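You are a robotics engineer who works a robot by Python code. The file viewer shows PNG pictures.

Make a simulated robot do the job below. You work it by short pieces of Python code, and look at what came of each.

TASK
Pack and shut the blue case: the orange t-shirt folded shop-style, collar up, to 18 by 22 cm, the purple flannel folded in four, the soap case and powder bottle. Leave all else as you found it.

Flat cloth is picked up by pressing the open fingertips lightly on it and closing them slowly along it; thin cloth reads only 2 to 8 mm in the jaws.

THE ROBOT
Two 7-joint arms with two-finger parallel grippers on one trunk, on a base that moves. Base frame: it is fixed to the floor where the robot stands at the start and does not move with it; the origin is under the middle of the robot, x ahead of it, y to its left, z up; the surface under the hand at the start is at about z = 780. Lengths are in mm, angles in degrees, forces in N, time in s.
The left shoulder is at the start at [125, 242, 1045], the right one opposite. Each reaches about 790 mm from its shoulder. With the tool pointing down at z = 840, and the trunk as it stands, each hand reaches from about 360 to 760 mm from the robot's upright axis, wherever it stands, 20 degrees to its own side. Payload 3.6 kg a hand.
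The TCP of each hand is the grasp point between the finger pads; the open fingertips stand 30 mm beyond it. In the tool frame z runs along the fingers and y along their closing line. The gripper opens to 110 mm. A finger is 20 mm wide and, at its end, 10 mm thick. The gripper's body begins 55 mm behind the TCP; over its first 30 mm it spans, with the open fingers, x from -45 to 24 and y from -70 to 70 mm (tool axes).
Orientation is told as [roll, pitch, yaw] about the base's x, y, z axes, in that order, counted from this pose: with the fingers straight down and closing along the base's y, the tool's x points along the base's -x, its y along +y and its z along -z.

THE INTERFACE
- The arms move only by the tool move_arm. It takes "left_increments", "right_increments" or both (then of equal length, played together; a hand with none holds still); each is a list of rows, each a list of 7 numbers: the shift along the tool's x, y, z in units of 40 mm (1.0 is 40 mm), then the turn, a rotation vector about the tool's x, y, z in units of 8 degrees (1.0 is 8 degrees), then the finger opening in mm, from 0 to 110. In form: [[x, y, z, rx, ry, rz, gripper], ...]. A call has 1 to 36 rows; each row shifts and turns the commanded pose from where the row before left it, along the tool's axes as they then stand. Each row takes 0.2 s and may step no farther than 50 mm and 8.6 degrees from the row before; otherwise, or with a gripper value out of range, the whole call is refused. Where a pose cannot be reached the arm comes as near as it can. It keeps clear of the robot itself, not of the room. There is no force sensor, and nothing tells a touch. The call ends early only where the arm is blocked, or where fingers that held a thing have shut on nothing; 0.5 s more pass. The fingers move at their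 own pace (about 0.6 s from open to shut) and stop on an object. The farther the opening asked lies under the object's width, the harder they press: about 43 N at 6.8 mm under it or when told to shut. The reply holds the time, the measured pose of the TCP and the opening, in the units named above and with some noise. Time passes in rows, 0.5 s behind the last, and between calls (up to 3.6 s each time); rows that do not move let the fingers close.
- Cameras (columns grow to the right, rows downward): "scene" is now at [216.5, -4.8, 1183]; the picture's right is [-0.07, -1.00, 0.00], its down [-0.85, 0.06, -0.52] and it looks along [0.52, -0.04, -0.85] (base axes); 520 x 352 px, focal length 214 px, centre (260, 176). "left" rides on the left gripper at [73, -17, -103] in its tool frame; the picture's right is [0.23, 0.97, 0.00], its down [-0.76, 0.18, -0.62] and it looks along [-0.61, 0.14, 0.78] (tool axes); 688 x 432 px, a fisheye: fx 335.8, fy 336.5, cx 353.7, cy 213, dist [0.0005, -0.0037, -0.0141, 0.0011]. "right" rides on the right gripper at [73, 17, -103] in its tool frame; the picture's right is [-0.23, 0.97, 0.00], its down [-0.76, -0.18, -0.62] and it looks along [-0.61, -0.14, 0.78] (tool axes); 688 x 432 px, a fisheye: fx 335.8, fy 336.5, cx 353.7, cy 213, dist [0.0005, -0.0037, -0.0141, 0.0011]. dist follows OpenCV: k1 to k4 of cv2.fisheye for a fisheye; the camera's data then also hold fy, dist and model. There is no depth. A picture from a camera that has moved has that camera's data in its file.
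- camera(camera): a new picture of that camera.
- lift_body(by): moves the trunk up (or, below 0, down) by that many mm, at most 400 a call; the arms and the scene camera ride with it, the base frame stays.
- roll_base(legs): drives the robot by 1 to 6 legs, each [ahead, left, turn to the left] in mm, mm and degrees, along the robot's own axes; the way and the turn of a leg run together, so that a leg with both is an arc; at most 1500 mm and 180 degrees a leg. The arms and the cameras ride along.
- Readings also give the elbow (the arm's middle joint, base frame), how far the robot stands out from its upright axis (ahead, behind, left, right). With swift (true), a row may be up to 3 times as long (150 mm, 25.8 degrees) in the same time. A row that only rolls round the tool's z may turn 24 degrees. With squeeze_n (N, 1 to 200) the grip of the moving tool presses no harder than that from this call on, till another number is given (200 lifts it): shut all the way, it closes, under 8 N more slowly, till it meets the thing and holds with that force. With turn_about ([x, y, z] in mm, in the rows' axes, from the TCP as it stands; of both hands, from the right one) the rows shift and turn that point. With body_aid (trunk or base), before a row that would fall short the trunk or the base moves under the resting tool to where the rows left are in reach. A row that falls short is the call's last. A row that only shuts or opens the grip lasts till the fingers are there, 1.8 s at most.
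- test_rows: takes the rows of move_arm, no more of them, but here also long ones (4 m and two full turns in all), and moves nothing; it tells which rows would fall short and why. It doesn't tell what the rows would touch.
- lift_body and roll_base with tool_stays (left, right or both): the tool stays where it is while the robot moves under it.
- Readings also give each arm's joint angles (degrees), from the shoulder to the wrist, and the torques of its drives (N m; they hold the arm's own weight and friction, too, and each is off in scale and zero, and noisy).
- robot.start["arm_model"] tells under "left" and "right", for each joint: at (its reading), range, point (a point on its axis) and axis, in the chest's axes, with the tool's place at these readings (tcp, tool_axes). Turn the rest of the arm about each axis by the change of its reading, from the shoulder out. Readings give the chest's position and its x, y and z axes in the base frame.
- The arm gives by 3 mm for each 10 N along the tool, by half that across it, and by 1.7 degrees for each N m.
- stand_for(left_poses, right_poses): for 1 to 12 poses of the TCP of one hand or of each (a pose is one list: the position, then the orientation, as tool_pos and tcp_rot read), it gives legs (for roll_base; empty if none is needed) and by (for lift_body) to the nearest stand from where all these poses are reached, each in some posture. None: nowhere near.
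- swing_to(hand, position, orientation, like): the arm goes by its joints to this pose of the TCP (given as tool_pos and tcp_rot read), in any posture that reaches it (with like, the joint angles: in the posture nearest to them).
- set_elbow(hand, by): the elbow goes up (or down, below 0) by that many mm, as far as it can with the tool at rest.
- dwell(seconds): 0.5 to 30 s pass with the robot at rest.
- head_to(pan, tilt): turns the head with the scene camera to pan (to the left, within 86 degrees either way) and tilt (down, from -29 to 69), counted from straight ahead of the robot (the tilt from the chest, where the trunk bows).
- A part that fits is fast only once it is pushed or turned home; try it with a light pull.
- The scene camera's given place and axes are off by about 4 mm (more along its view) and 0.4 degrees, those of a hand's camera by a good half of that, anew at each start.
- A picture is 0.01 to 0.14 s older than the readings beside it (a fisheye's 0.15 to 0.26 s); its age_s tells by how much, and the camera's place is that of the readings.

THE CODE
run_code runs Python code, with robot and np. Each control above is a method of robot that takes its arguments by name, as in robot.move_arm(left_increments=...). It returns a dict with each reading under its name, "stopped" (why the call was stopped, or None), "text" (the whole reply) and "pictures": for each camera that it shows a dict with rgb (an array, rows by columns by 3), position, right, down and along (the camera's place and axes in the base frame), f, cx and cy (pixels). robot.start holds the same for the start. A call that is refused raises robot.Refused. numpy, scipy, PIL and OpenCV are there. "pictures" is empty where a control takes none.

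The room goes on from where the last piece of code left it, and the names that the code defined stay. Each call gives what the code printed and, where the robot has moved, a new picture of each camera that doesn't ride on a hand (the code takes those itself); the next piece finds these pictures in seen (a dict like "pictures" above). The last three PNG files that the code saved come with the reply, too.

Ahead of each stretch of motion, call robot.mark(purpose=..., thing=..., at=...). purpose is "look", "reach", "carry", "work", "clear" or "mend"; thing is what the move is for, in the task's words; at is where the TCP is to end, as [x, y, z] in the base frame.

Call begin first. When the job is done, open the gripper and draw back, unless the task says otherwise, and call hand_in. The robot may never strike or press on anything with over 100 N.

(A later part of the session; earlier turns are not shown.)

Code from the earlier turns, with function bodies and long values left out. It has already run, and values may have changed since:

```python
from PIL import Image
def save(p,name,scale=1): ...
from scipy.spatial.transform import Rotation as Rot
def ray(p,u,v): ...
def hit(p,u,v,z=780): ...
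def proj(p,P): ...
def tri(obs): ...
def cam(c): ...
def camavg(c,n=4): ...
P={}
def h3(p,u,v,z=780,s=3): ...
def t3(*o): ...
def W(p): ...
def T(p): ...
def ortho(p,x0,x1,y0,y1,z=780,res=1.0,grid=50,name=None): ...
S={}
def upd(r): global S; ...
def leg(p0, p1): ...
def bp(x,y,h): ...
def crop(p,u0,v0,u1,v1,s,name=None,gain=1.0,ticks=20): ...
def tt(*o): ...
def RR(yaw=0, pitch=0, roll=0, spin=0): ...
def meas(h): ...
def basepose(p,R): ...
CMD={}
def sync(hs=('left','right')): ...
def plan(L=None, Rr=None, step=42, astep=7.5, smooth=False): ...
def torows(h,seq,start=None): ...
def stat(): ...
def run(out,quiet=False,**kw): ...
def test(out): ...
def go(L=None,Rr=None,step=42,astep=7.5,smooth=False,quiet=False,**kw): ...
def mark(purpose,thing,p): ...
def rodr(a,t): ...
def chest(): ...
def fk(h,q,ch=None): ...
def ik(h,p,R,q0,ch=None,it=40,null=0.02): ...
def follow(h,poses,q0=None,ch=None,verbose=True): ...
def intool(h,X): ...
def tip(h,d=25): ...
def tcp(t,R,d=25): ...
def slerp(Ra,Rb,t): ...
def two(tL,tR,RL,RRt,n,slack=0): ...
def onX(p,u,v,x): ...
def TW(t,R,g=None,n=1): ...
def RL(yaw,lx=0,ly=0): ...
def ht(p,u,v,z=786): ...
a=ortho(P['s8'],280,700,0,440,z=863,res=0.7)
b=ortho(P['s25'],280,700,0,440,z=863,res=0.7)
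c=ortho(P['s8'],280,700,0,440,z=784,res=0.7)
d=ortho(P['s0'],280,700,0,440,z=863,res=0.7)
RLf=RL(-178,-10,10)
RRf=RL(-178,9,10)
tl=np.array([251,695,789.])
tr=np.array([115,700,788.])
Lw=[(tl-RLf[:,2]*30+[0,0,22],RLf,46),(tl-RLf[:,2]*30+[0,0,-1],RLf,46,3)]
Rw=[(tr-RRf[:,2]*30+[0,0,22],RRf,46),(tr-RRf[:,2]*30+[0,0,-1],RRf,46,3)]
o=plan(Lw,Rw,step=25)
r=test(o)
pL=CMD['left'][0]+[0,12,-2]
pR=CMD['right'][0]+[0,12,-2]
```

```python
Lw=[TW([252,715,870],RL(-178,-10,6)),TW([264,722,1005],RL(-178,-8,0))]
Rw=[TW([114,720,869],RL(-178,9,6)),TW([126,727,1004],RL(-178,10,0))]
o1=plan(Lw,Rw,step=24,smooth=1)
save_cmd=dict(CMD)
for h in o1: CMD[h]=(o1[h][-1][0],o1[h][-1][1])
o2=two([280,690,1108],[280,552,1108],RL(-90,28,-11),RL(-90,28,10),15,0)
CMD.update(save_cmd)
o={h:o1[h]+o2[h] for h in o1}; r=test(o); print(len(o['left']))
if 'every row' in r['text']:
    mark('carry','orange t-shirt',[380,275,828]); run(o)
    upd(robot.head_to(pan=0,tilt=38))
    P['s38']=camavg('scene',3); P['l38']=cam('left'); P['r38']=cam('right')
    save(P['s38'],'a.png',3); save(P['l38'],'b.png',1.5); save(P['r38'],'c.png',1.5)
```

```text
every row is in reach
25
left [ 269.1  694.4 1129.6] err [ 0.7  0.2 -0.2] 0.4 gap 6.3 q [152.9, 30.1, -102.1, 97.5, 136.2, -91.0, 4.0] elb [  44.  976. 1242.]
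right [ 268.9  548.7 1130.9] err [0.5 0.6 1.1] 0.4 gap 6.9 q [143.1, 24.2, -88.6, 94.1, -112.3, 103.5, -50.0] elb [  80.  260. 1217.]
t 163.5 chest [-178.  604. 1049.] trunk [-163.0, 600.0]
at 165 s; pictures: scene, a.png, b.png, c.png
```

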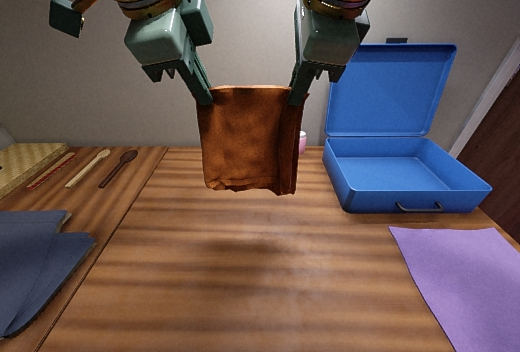

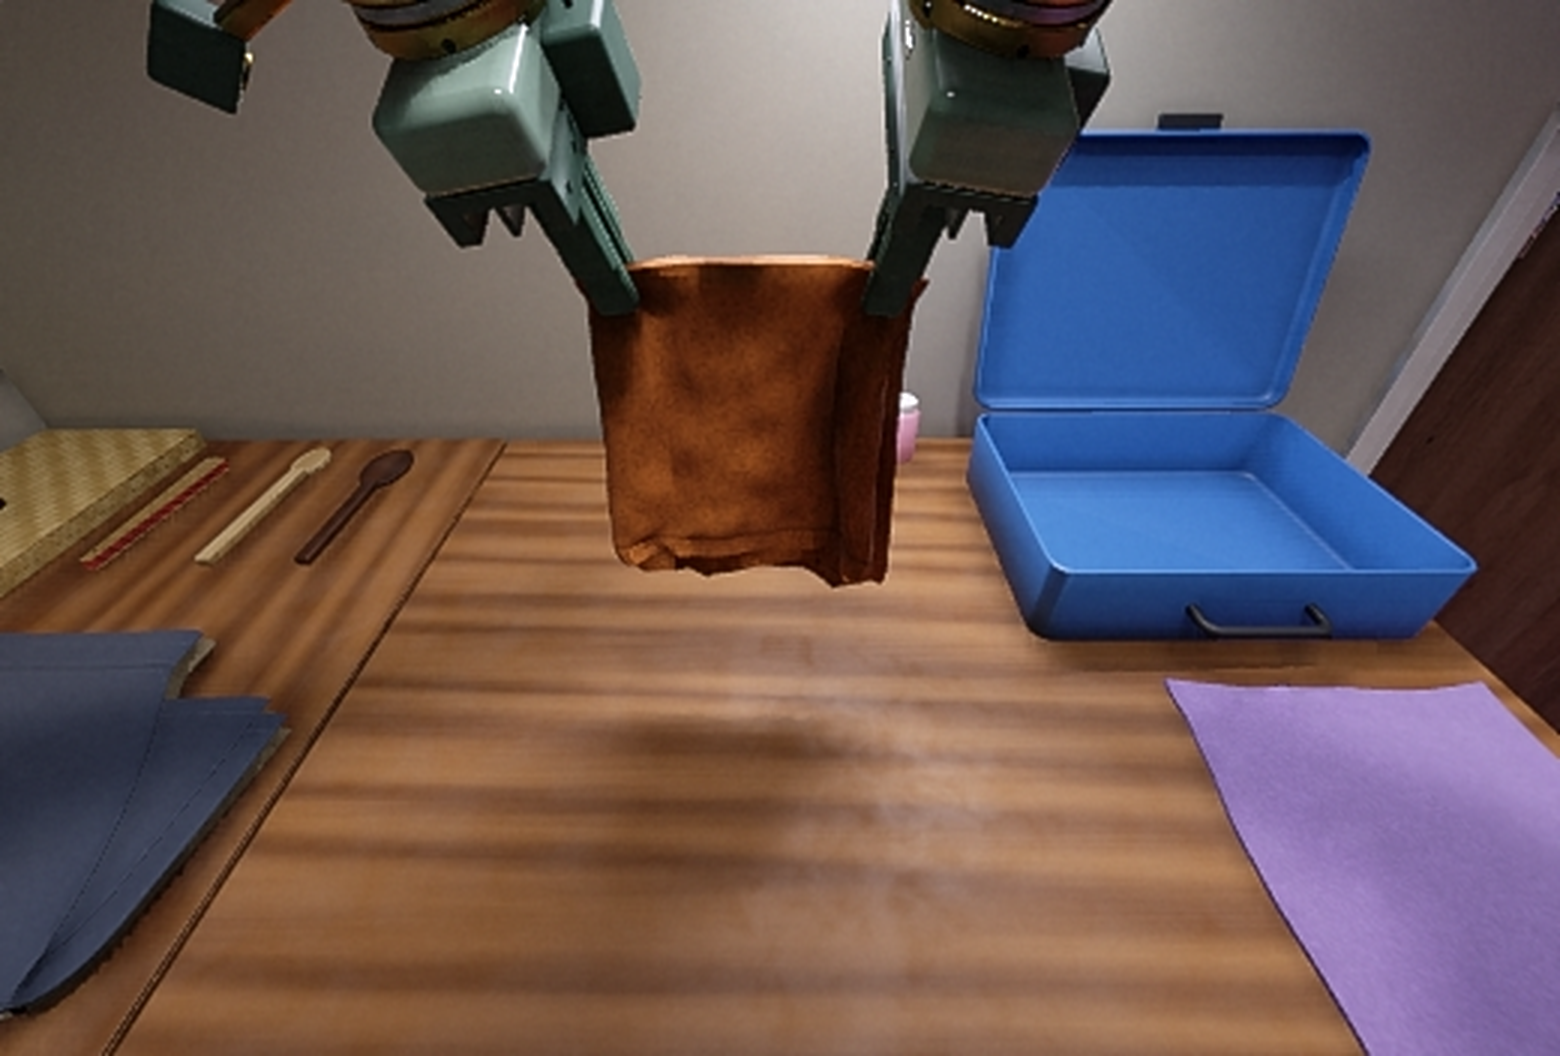

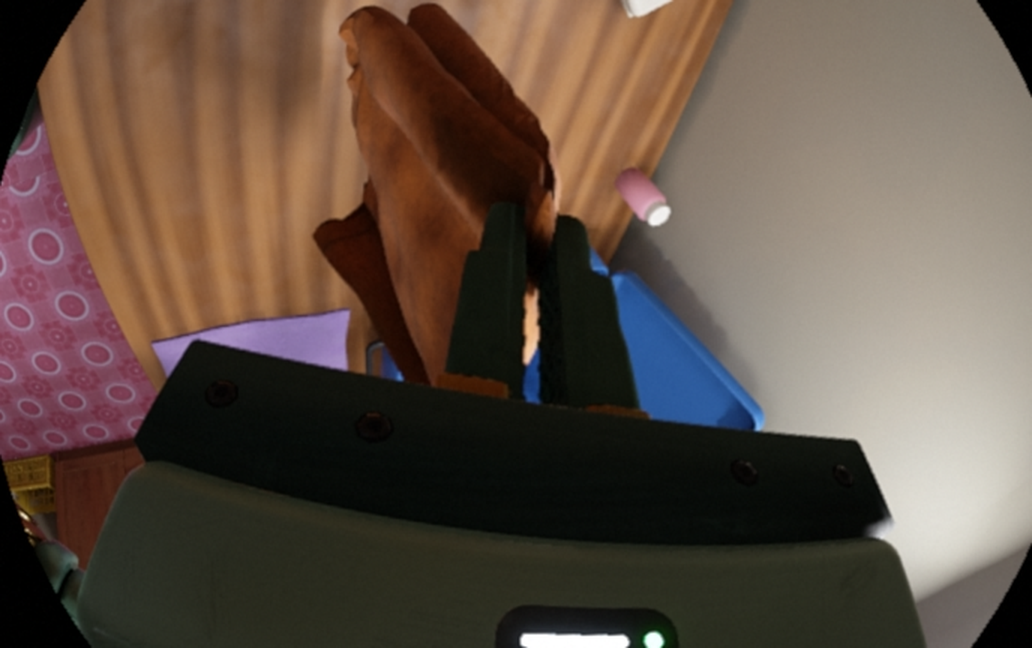

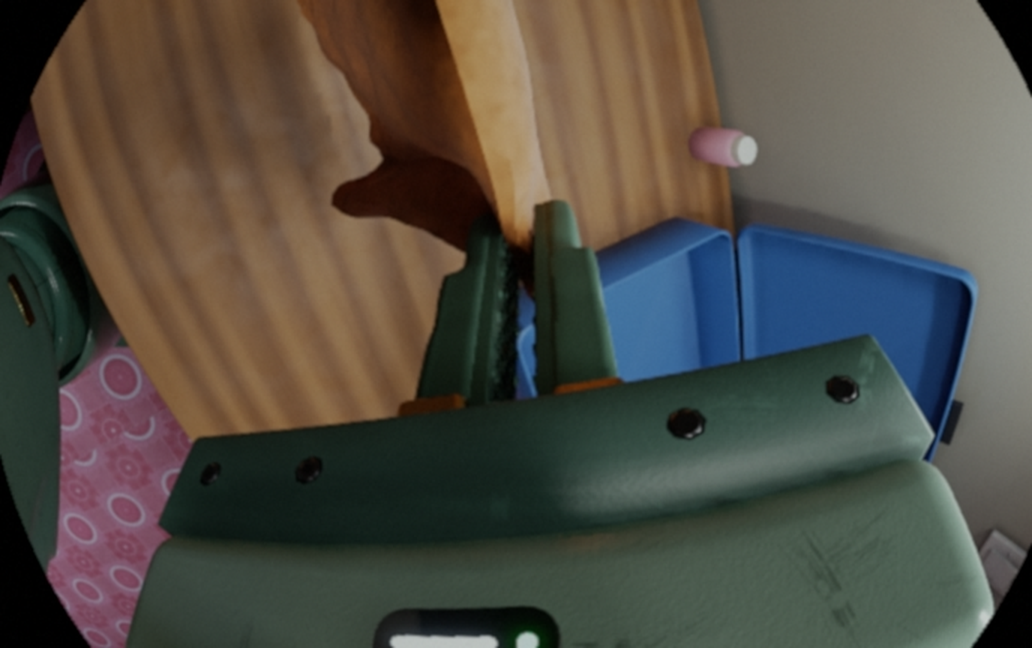

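```python
mark('carry','orange t-shirt',[380,275,828])
r=upd(robot.roll_base(legs=[[0,-345,0]])); sync(); stat(); print(T(list(S['robot x, y, heading'][:2])+[0]),S['robot x, y, heading'])
P['s39']=camavg('scene',4); P['l39']=cam('left'); P['r39']=cam('right')
save(P['s39'],'a.png',3); save(P['l39'],'b.png',1.5); save(P['r39'],'c.png',1.5)
```

```text
left [ 268.4  353.2 1129.7] err [0. 0. 0.] 0.0 gap 6.3 q [152.9, 30.1, -102.1, 97.5, 136.2, -91.1, 4.0] elb [  44.  635. 1242.]
right [ 268.6  207.6 1130.8] err [0. 0. 0.] 0.0 gap 6.9 q [143.1, 24.2, -88.6, 94.2, -112.3, 103.5, -50.0] elb [  80.  -82. 1217.]
t 167.5 chest [-178.  261. 1049.] trunk [-162.0, 601.0]
[-286.17715757  258.93194953    0.        ] [478.4, 439.4, -68.4]
at 168 s; pictures: scene, a.png, b.png, c.png
```

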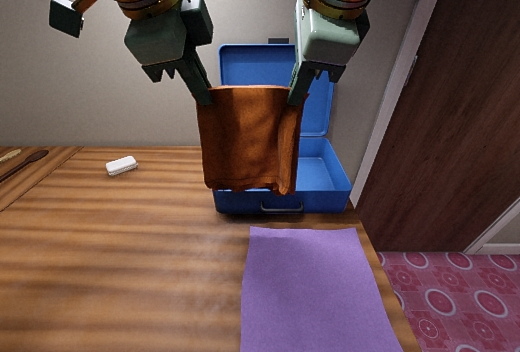

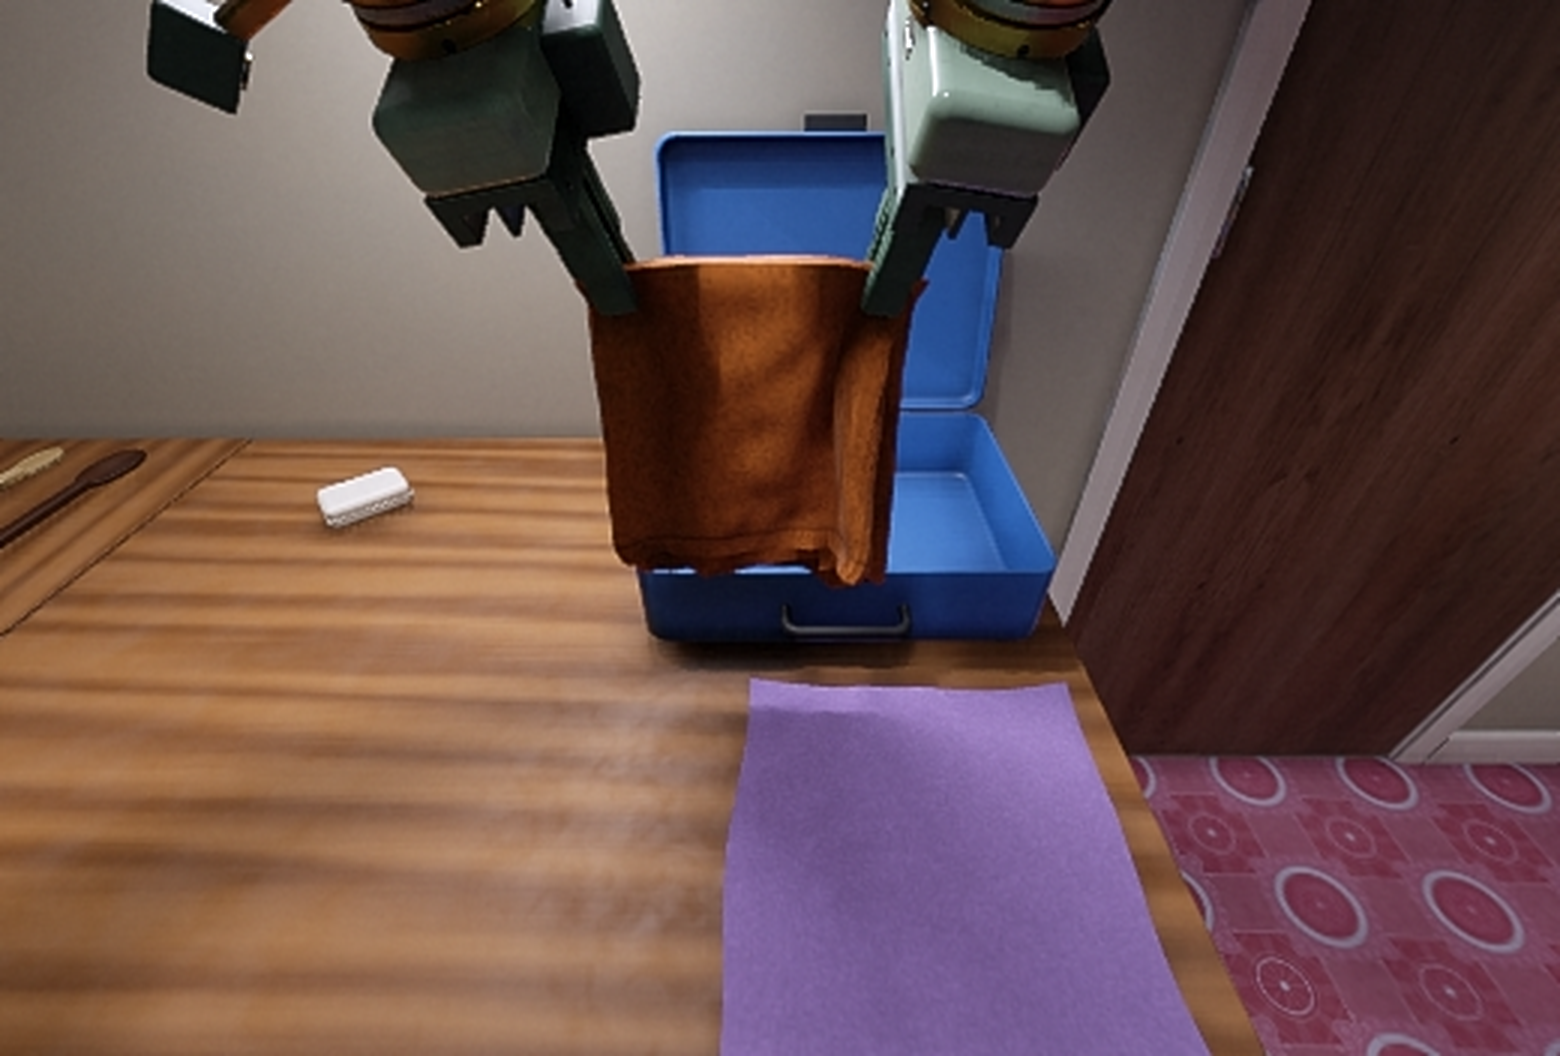

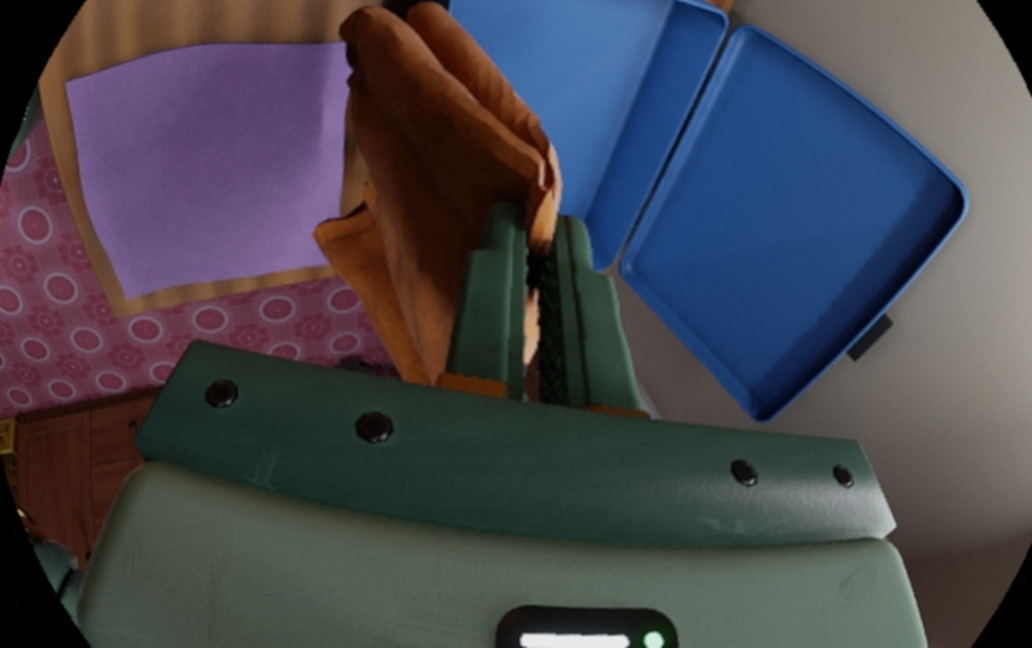

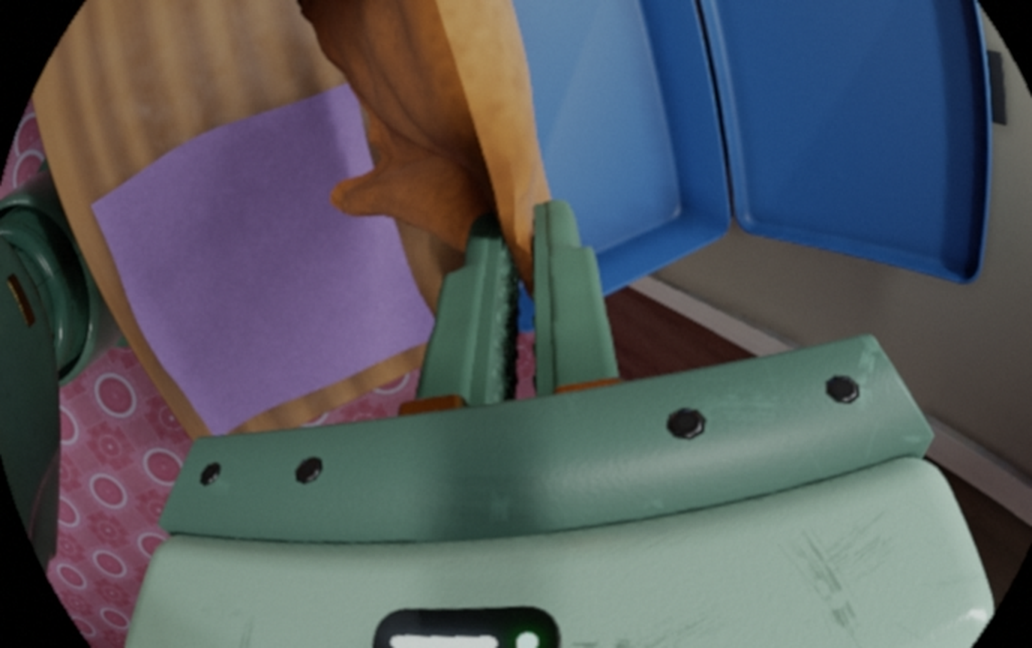

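```python
s39,l39,r39,s38,l38,r38=P['s39'],P['l39'],P['r39'],P['s38'],P['l38'],P['r38']
def q(p,u,v,s): return (p,(u+.5)/s-.5,(v+.5)/s-.5)
print('ridge',tt(q(s39,852,585,3),q(l39,315,235,1.5),q(r39,332,197,1.5)))
print('hem left',tt(q(s39,625,562,3),q(l39,355,10,1.5)))
print('tab L',tt(q(s39,805,114,3),q(s38,1160,114,3),q(l39,892,322,1.5),q(r39,1000,53,1.5)))
print('tab R',tt(q(s39,867,114,3),q(s38,1222,114,3),q(l39,856,361,1.5),q(r39,1006,123,1.5)))
print('tab root L',tt(q(s39,805,129,3),q(s38,1159,129,3),q(l39,884,314,1.5),q(r39,987,51,1.5)))
print('lid TL',tt(q(s39,660,137,3),q(l39,968,200,1.5),q(r38,975,280,1.5)))
print('lid TR',tt(q(s38,1367,136,3),q(l39,763,422,1.5),q(r39,976,281,1.5)))
print('lid BR',tt(q(s39,980,405,3),q(s38,1283,403,3),q(l39,621,270,1.5),q(r39,737,228,1.5)))
print('rim BR',tt(q(s39,985,415,3),q(s38,1290,415,3),q(r39,727,230,1.5)))
print('rim FR',tt(q(s39,1053,568,3),q(s38,1474,568,3)))
print('floor BR',tt(q(s39,965,474,3),q(s38,1252,473,3),q(r39,679,213,1.5)))
print('bottle top',tt(q(l38,658,213,1.5),q(r38,746,149,1.5),q(P['s35'],819,176,2.5)))
```

```text
ridge (array([233.6, 221.1, 945.3]), [3.6, 1.9, 4.6])
hem left (array([254.6, 362.3, 941.2]), [3.8, 3.8])
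tab L (array([ 687.3,  239.3, 1142.3]), [3.0, 6.2, 7.4, 3.0])
tab R (array([ 688.9,  179.1, 1142.8]), [3.2, 7.0, 6.8, 3.7])
tab root L (array([ 681.6,  239.2, 1130.8]), [3.0, 6.8, 7.9, 2.5])
lid TL (array([ 676.8,  381.1, 1124. ]), [3.6, 6.7, 3.3])
lid TR (array([ 683.7,   31.6, 1124. ]), [6.7, 5.7, 1.5])
lid BR (array([610.6,  38.5, 869.8]), [5.3, 8.4, 9.6, 5.8])
rim BR (array([586.3,  39.7, 870.4]), [5.9, 3.4, 9.1])
rim FR (array([337.2,  40.3, 864.7]), [0.4, 0.4])
floor BR (array([584.3,  47.3, 794.5]), [4.5, 2.3, 6.7])
bottle top (array([661. , 456.5, 846.9]), [5.1, 2.9, 7.7])
at 168 s; pictures: none, as the robot has not moved
```

```python
print(ht(*q(s39,638,570,3),863),ht(*q(s39,1053,568,3),863),ht(*q(s39,850,572,3),863))
def pair(x,y,z,lx,g=None): return TW([x,y+69,z],RL(-90,lx,-11/max(np.cos(np.radians(lx)),.5)),g),TW([x,y-69,z],RL(-90,lx,10/max(np.cos(np.radians(lx)),.5)),g)
ws=[pair(470,272,1085,50),pair(566,267,1000,57),pair(562,269,975,53),pair(497,274,925,36),pair(430,276,862,16),pair(386,276,808,2)]
Lw=[w[0] for w in ws]; Rw=[w[1] for w in ws]
follow('left',Lw); follow('right',Rw)
r=test(plan(Lw,Rw,step=24,smooth=1))
```

```text
[337.9 376.1 863. ] [339.7  39.1 863. ] [335.2 204.6 863. ]
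left [ 451.  346. 1101.] err 0.0 [ 142.   19. -113.   74.  105.  -58.  -14.] elb [  97.  580. 1205.]
left [ 545.  341. 1013.] err 0.0 [ 124.   10. -113.   51.   92.  -41.  -23.] elb [ 142.  529. 1123.]
left [542. 343. 990.] err 0.0 [ 122.    9. -112.   49.   96.  -44.  -27.] elb [ 145.  527. 1113.]
left [483. 348. 945.] err 0.0 [ 123.   15. -110.   60.  108.  -59.  -25.] elb [ 141.  556. 1116.]
left [423. 350. 886.] err 0.0 [ 118.   16. -107.   62.  124.  -75.  -25.] elb [ 144.  562. 1092.]
left [385. 350. 833.] err 0.0 [ 110.   15. -101.   59.  130.  -88.  -23.] elb [ 149.  558. 1052.]
right [ 451.  199. 1101.] err 0.0 [ 132.   18.  -97.   72. -123.   71.  -49.] elb [ 119.  -48. 1170.]
right [ 545.  194. 1013.] err 0.0 [ 119.    9. -100.   49. -124.   49.  -48.] elb [ 148.   -0. 1101.]
right [542. 196. 990.] err 0.0 [ 117.    8.  -99.   47. -122.   52.  -53.] elb [ 150.    6. 1091.]
right [483. 201. 945.] err 0.0 [ 117.   12.  -99.   57. -116.   67.  -58.] elb [ 148.  -15. 1092.]
right [423. 203. 886.] err 0.0 [ 114.   12.  -98.   58. -109.   82.  -67.] elb [ 150.  -16. 1074.]
right [385. 203. 833.] err 0.0 [ 109.   10.  -99.   55. -104.   90.  -74.] elb [ 152.   -9. 1048.]
every row is in reach
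at 168 s; pictures: scene
```

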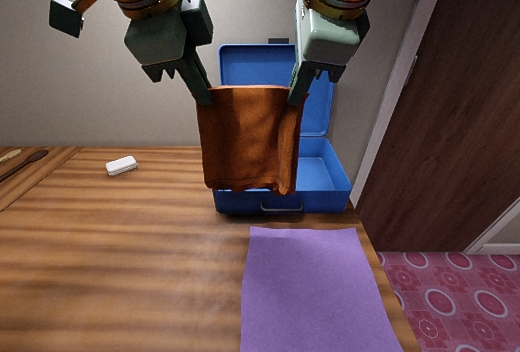

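```python
def Ry(a): return Rot.from_euler('y',-a,degrees=True).as_matrix()
def pair(x,y,z,lx,g=None,n=1): return TW([x,y+69,z],Ry(lx)@RL(-90,0,-10),g,n),TW([x,y-69,z],Ry(lx)@RL(-90,0,9),g,n)
ws=[pair(460,273,1092,45),pair(555,268,1045,52),pair(562,267,992,51)]
o=plan([w[0] for w in ws],[w[1] for w in ws],step=26,smooth=2); r=test(o)
if 'every row' in r['text']:
    run(o)
    P['s40']=camavg('scene',4); P['l40']=cam('left'); P['r40']=cam('right')
    save(P['s40'],'a.png',3); save(P['l40'],'b.png',1.5); save(P['r40'],'c.png',1.5)
```

```text
every row is in reach
left [ 543.2  339.8 1007.1] err [ 0.4 -0.6 -0.4] 0.4 gap 6.3 q [119.7, 8.1, -100.8, 44.9, 93.1, -53.6, -34.4] elb [ 147.  518. 1105.]
right [ 543.2  194.5 1006.9] err [ 0.4  0.4 -0.6] 0.2 gap 6.9 q [116.2, 5.7, -91.3, 42.0, -125.0, 59.0, -65.7] elb [ 150.   17. 1091.]
t 171.7 chest [-178.  261. 1049.] trunk [-162.0, 601.0]
at 173 s; pictures: scene, a.png, b.png, c.png
```

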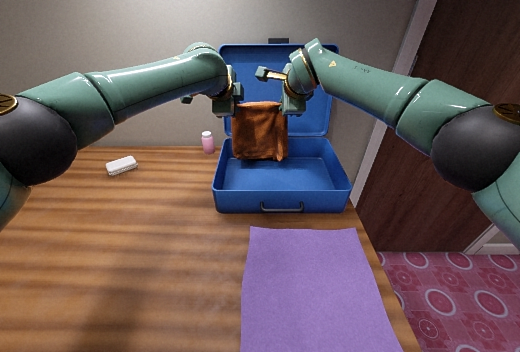

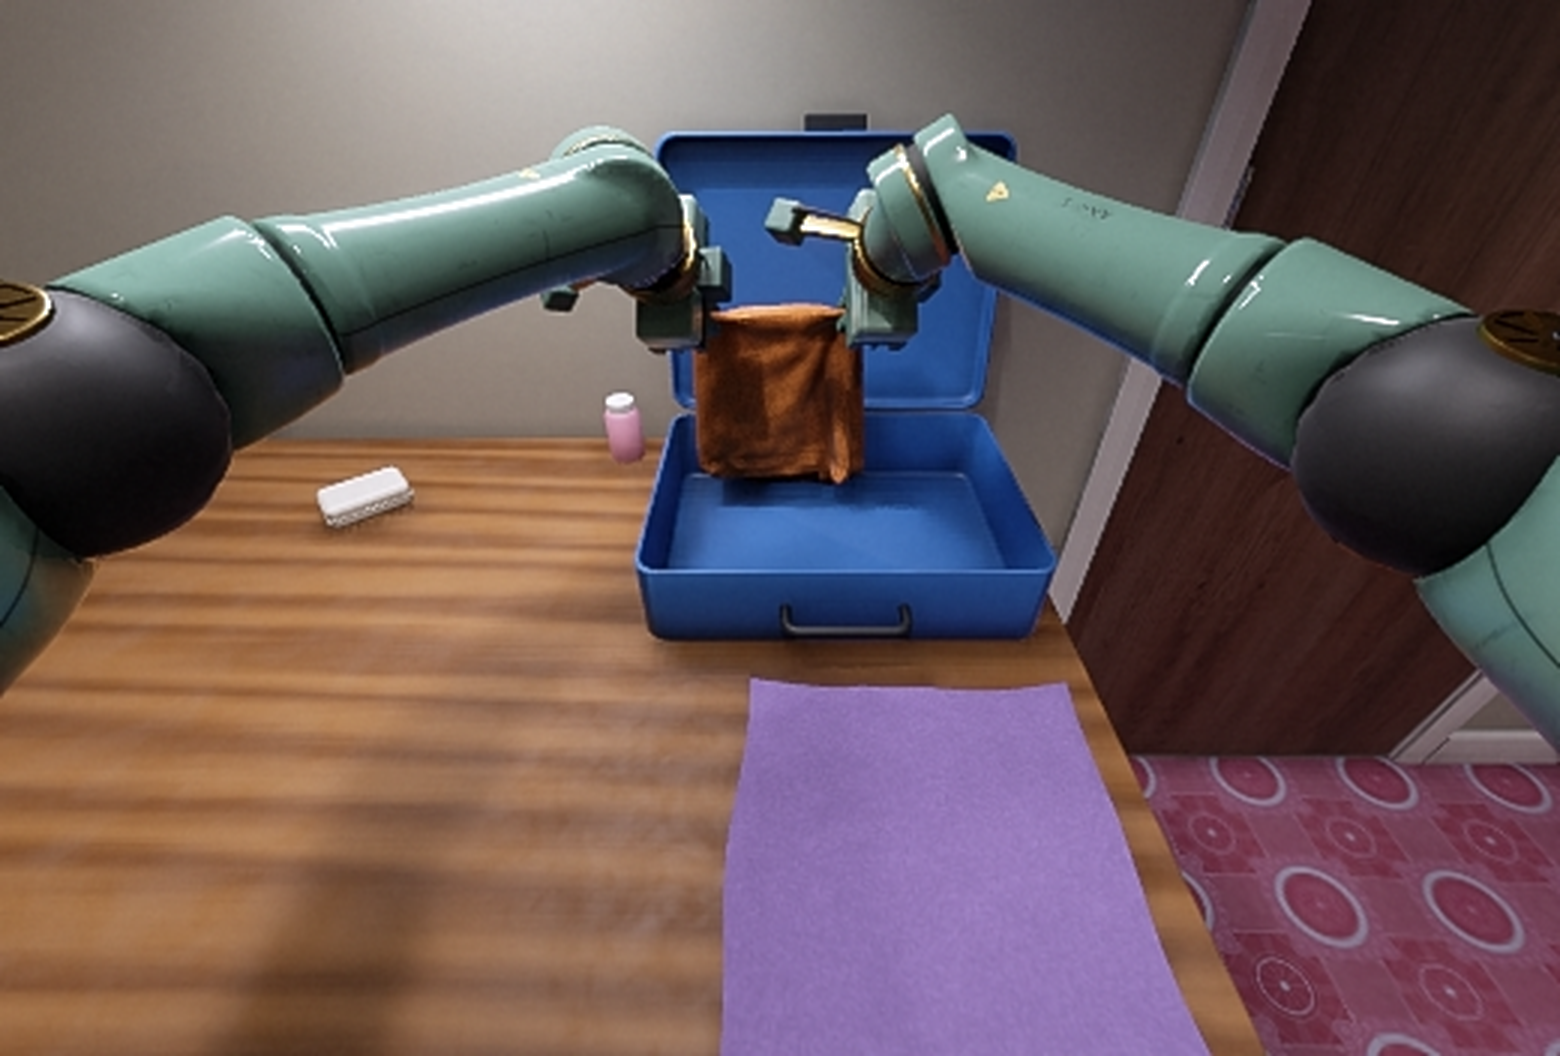

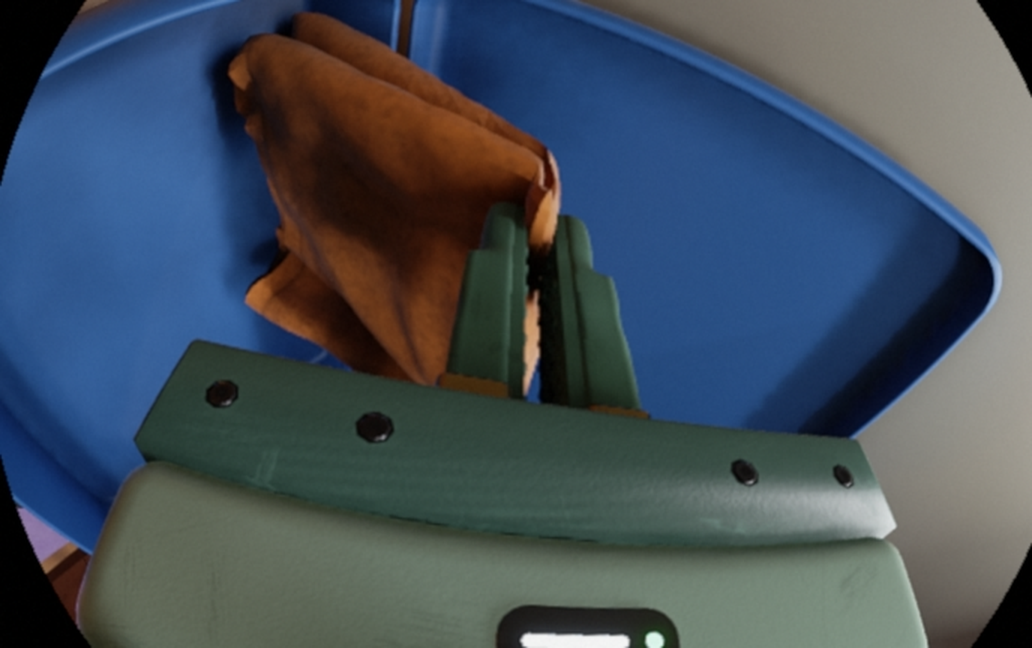

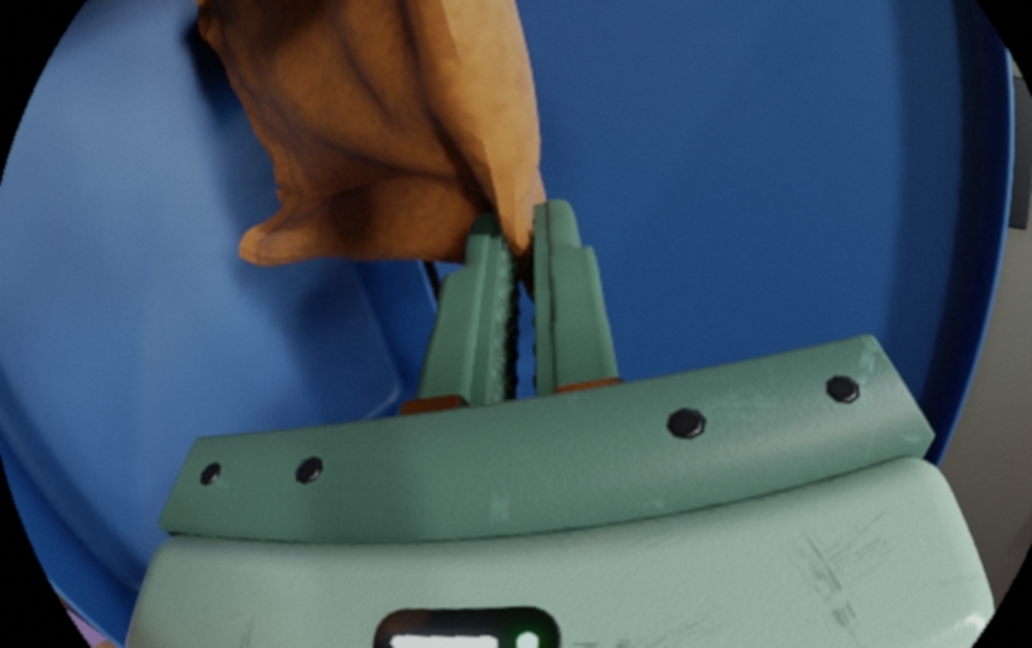

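```python
s40,l40,r40=P['s40'],P['l40'],P['r40']
print('ridge',tt(q(s40,838,483,3),q(l40,247,300,1.5),q(r40,240,250,1.5)))
print('hem left',tt(q(s40,702,470,3),q(l40,250,38,1.5)),tt(q(s40,715,477,3),q(l40,229,73,1.5)))
print('collar half left',tt(q(s40,698,455,3),q(l40,297,17,1.5)))
```

```text
ridge (array([521.3, 201.3, 827.8]), [4.1, 5.5, 5.2])
hem left (array([552.7, 349.4, 819.1]), [1.7, 1.7]) (array([541.2, 333.9, 817.4]), [1.4, 1.4])
collar half left (array([576. , 356. , 824.1]), [1.9, 1.9])
at 173 s; pictures: none, as the robot has not moved
```

```python
ws=[pair(558,269,966,49),pair(503,274,920,35),pair(436,278,860,16),pair(400,279,825,5),pair(387,279,807,1)]
o=plan([w[0] for w in ws],[w[1] for w in ws],step=20,astep=6,smooth=1); r=test(o)
if 'every row' in r['text']:
    run(o)
    P['s41']=camavg('scene',4); P['l41']=cam('left'); P['r41']=cam('right')
    crop(P['s41'],180,100,370,230,7,'a.png'); save(P['l41'],'b.png',1.5); save(P['r41'],'c.png',1.5)
```

```text
every row is in reach
left [387.1 351.5 834. ] err [ 0.5 -0.8  2.4] 0.5 gap 6.3 q [111.1, 14.4, -102.8, 57.4, 132.0, -88.6, -23.4] elb [ 149.  553. 1057.]
right [387.4 205.6 832.6] err [ 0.8 -0.5  0.9] 0.3 gap 7.2 q [108.3, 8.6, -97.5, 51.8, -106.4, 93.0, -76.1] elb [ 153.    2. 1044.]
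t 176.3 chest [-178.  261. 1049.] trunk [-162.0, 601.0]
at 176 s; pictures: scene, a.png, b.png, c.png
```

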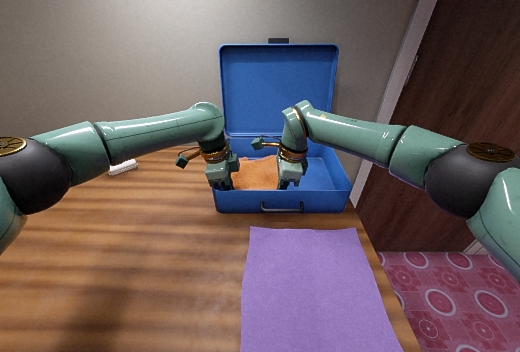

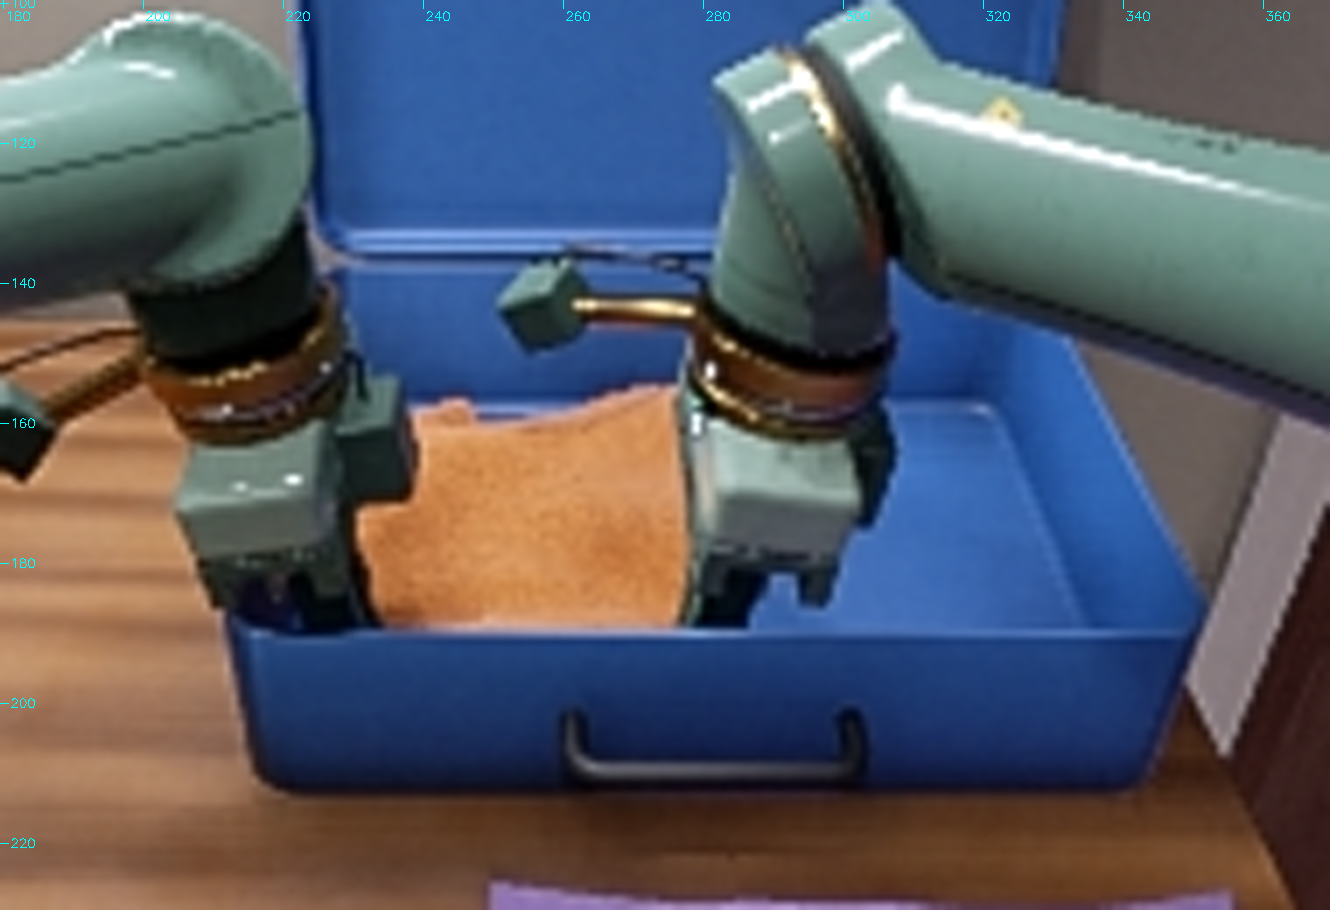

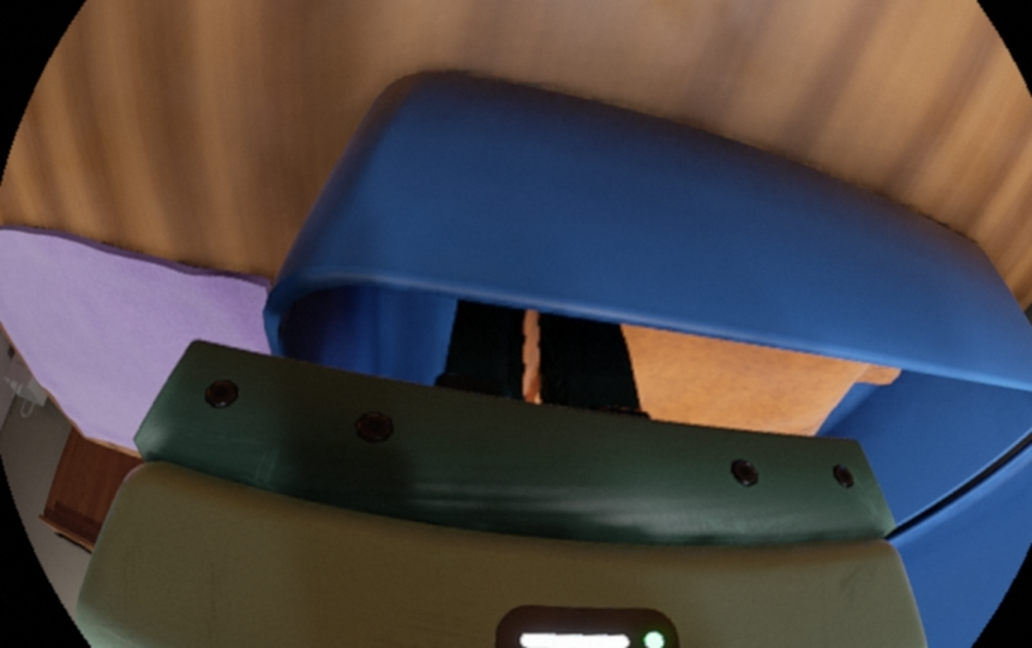

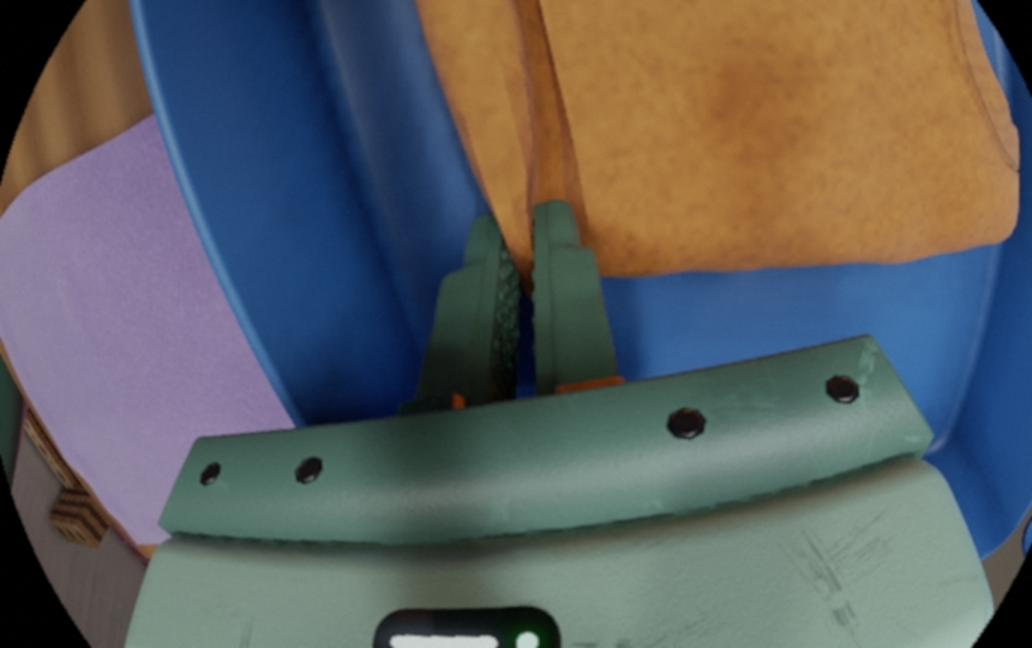

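```python
P['r41']=camavg('right',6); P['s41']=camavg('scene',10)
a=ortho(P['r41'],320,630,140,400,z=803,res=0.4); b=ortho(P['s41'],320,630,140,400,z=803,res=0.4)
Image.fromarray(np.hstack([a,b])).save('a.png'); crop(P['r41'],560,0,688,200,5,'b.png',1.2);
```

```text
at 176 s; pictures: a.png, b.png
```

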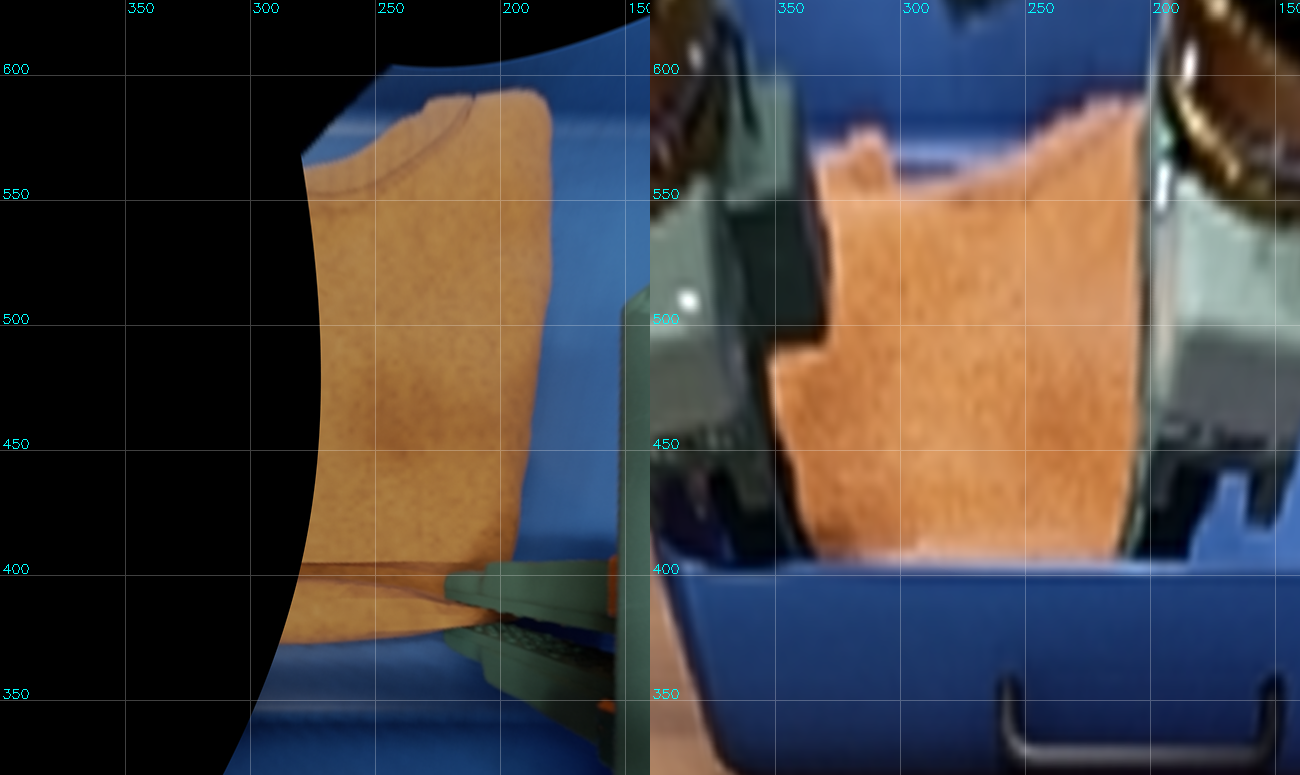

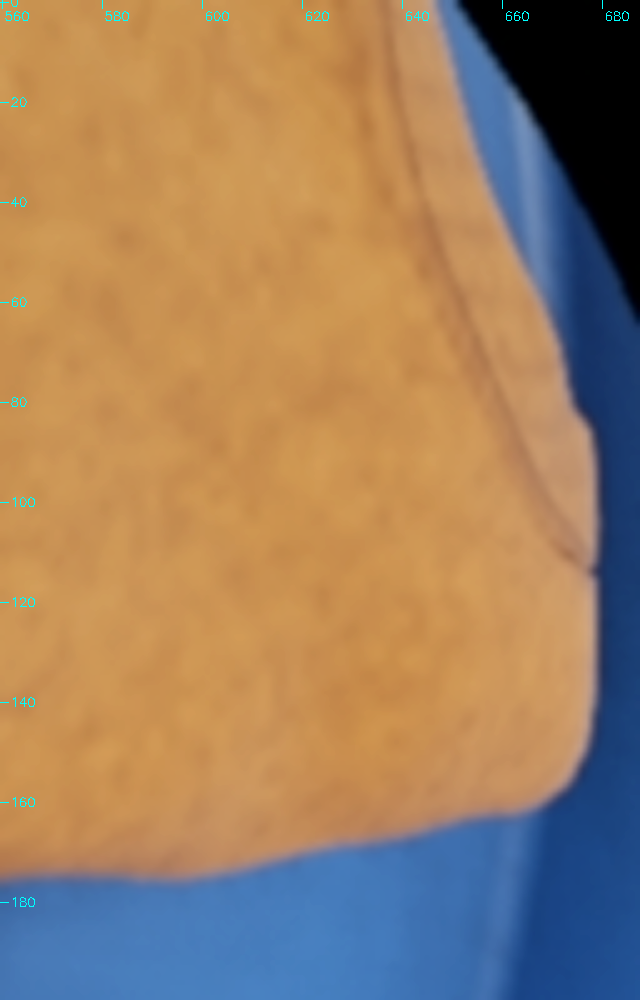

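```python
ws=[pair(386,279,809,1,26,2),pair(375,279,814,0,26),pair(378,279,900,0,36),pair(400,262,965,14,40)]
o=plan([w[0] for w in ws],[w[1] for w in ws],step=30); r=test(o)
if 'every row' in r['text']:
    mark('clear','orange t-shirt',ws[-1][0][0]); run(o)
    P['s42']=camavg('scene',6); P['l42']=camavg('left',3); P['r42']=camavg('right',3)
    crop(P['s42'],180,100,370,230,7,'a.png'); save(P['l42'],'b.png',2); save(P['r42'],'c.png',2)
```

```text
every row is in reach
left [393.9 334.4 988.5] err [-0.2 -0.9 -0.4] 0.3 gap 40.5 q [126.4, 15.6, -99.6, 63.8, 132.5, -92.7, -15.7] elb [ 133.  559. 1140.]
right [394.4 189.2 988.8] err [ 0.4  0.1 -0.2] 0.3 gap 40.2 q [124.2, 15.0, -95.4, 62.8, -108.4, 96.7, -72.8] elb [ 136.  -33. 1131.]
t 178.8 chest [-178.  261. 1049.] trunk [-162.0, 601.0]
at 179 s; pictures: scene, a.png, b.png, c.png
```

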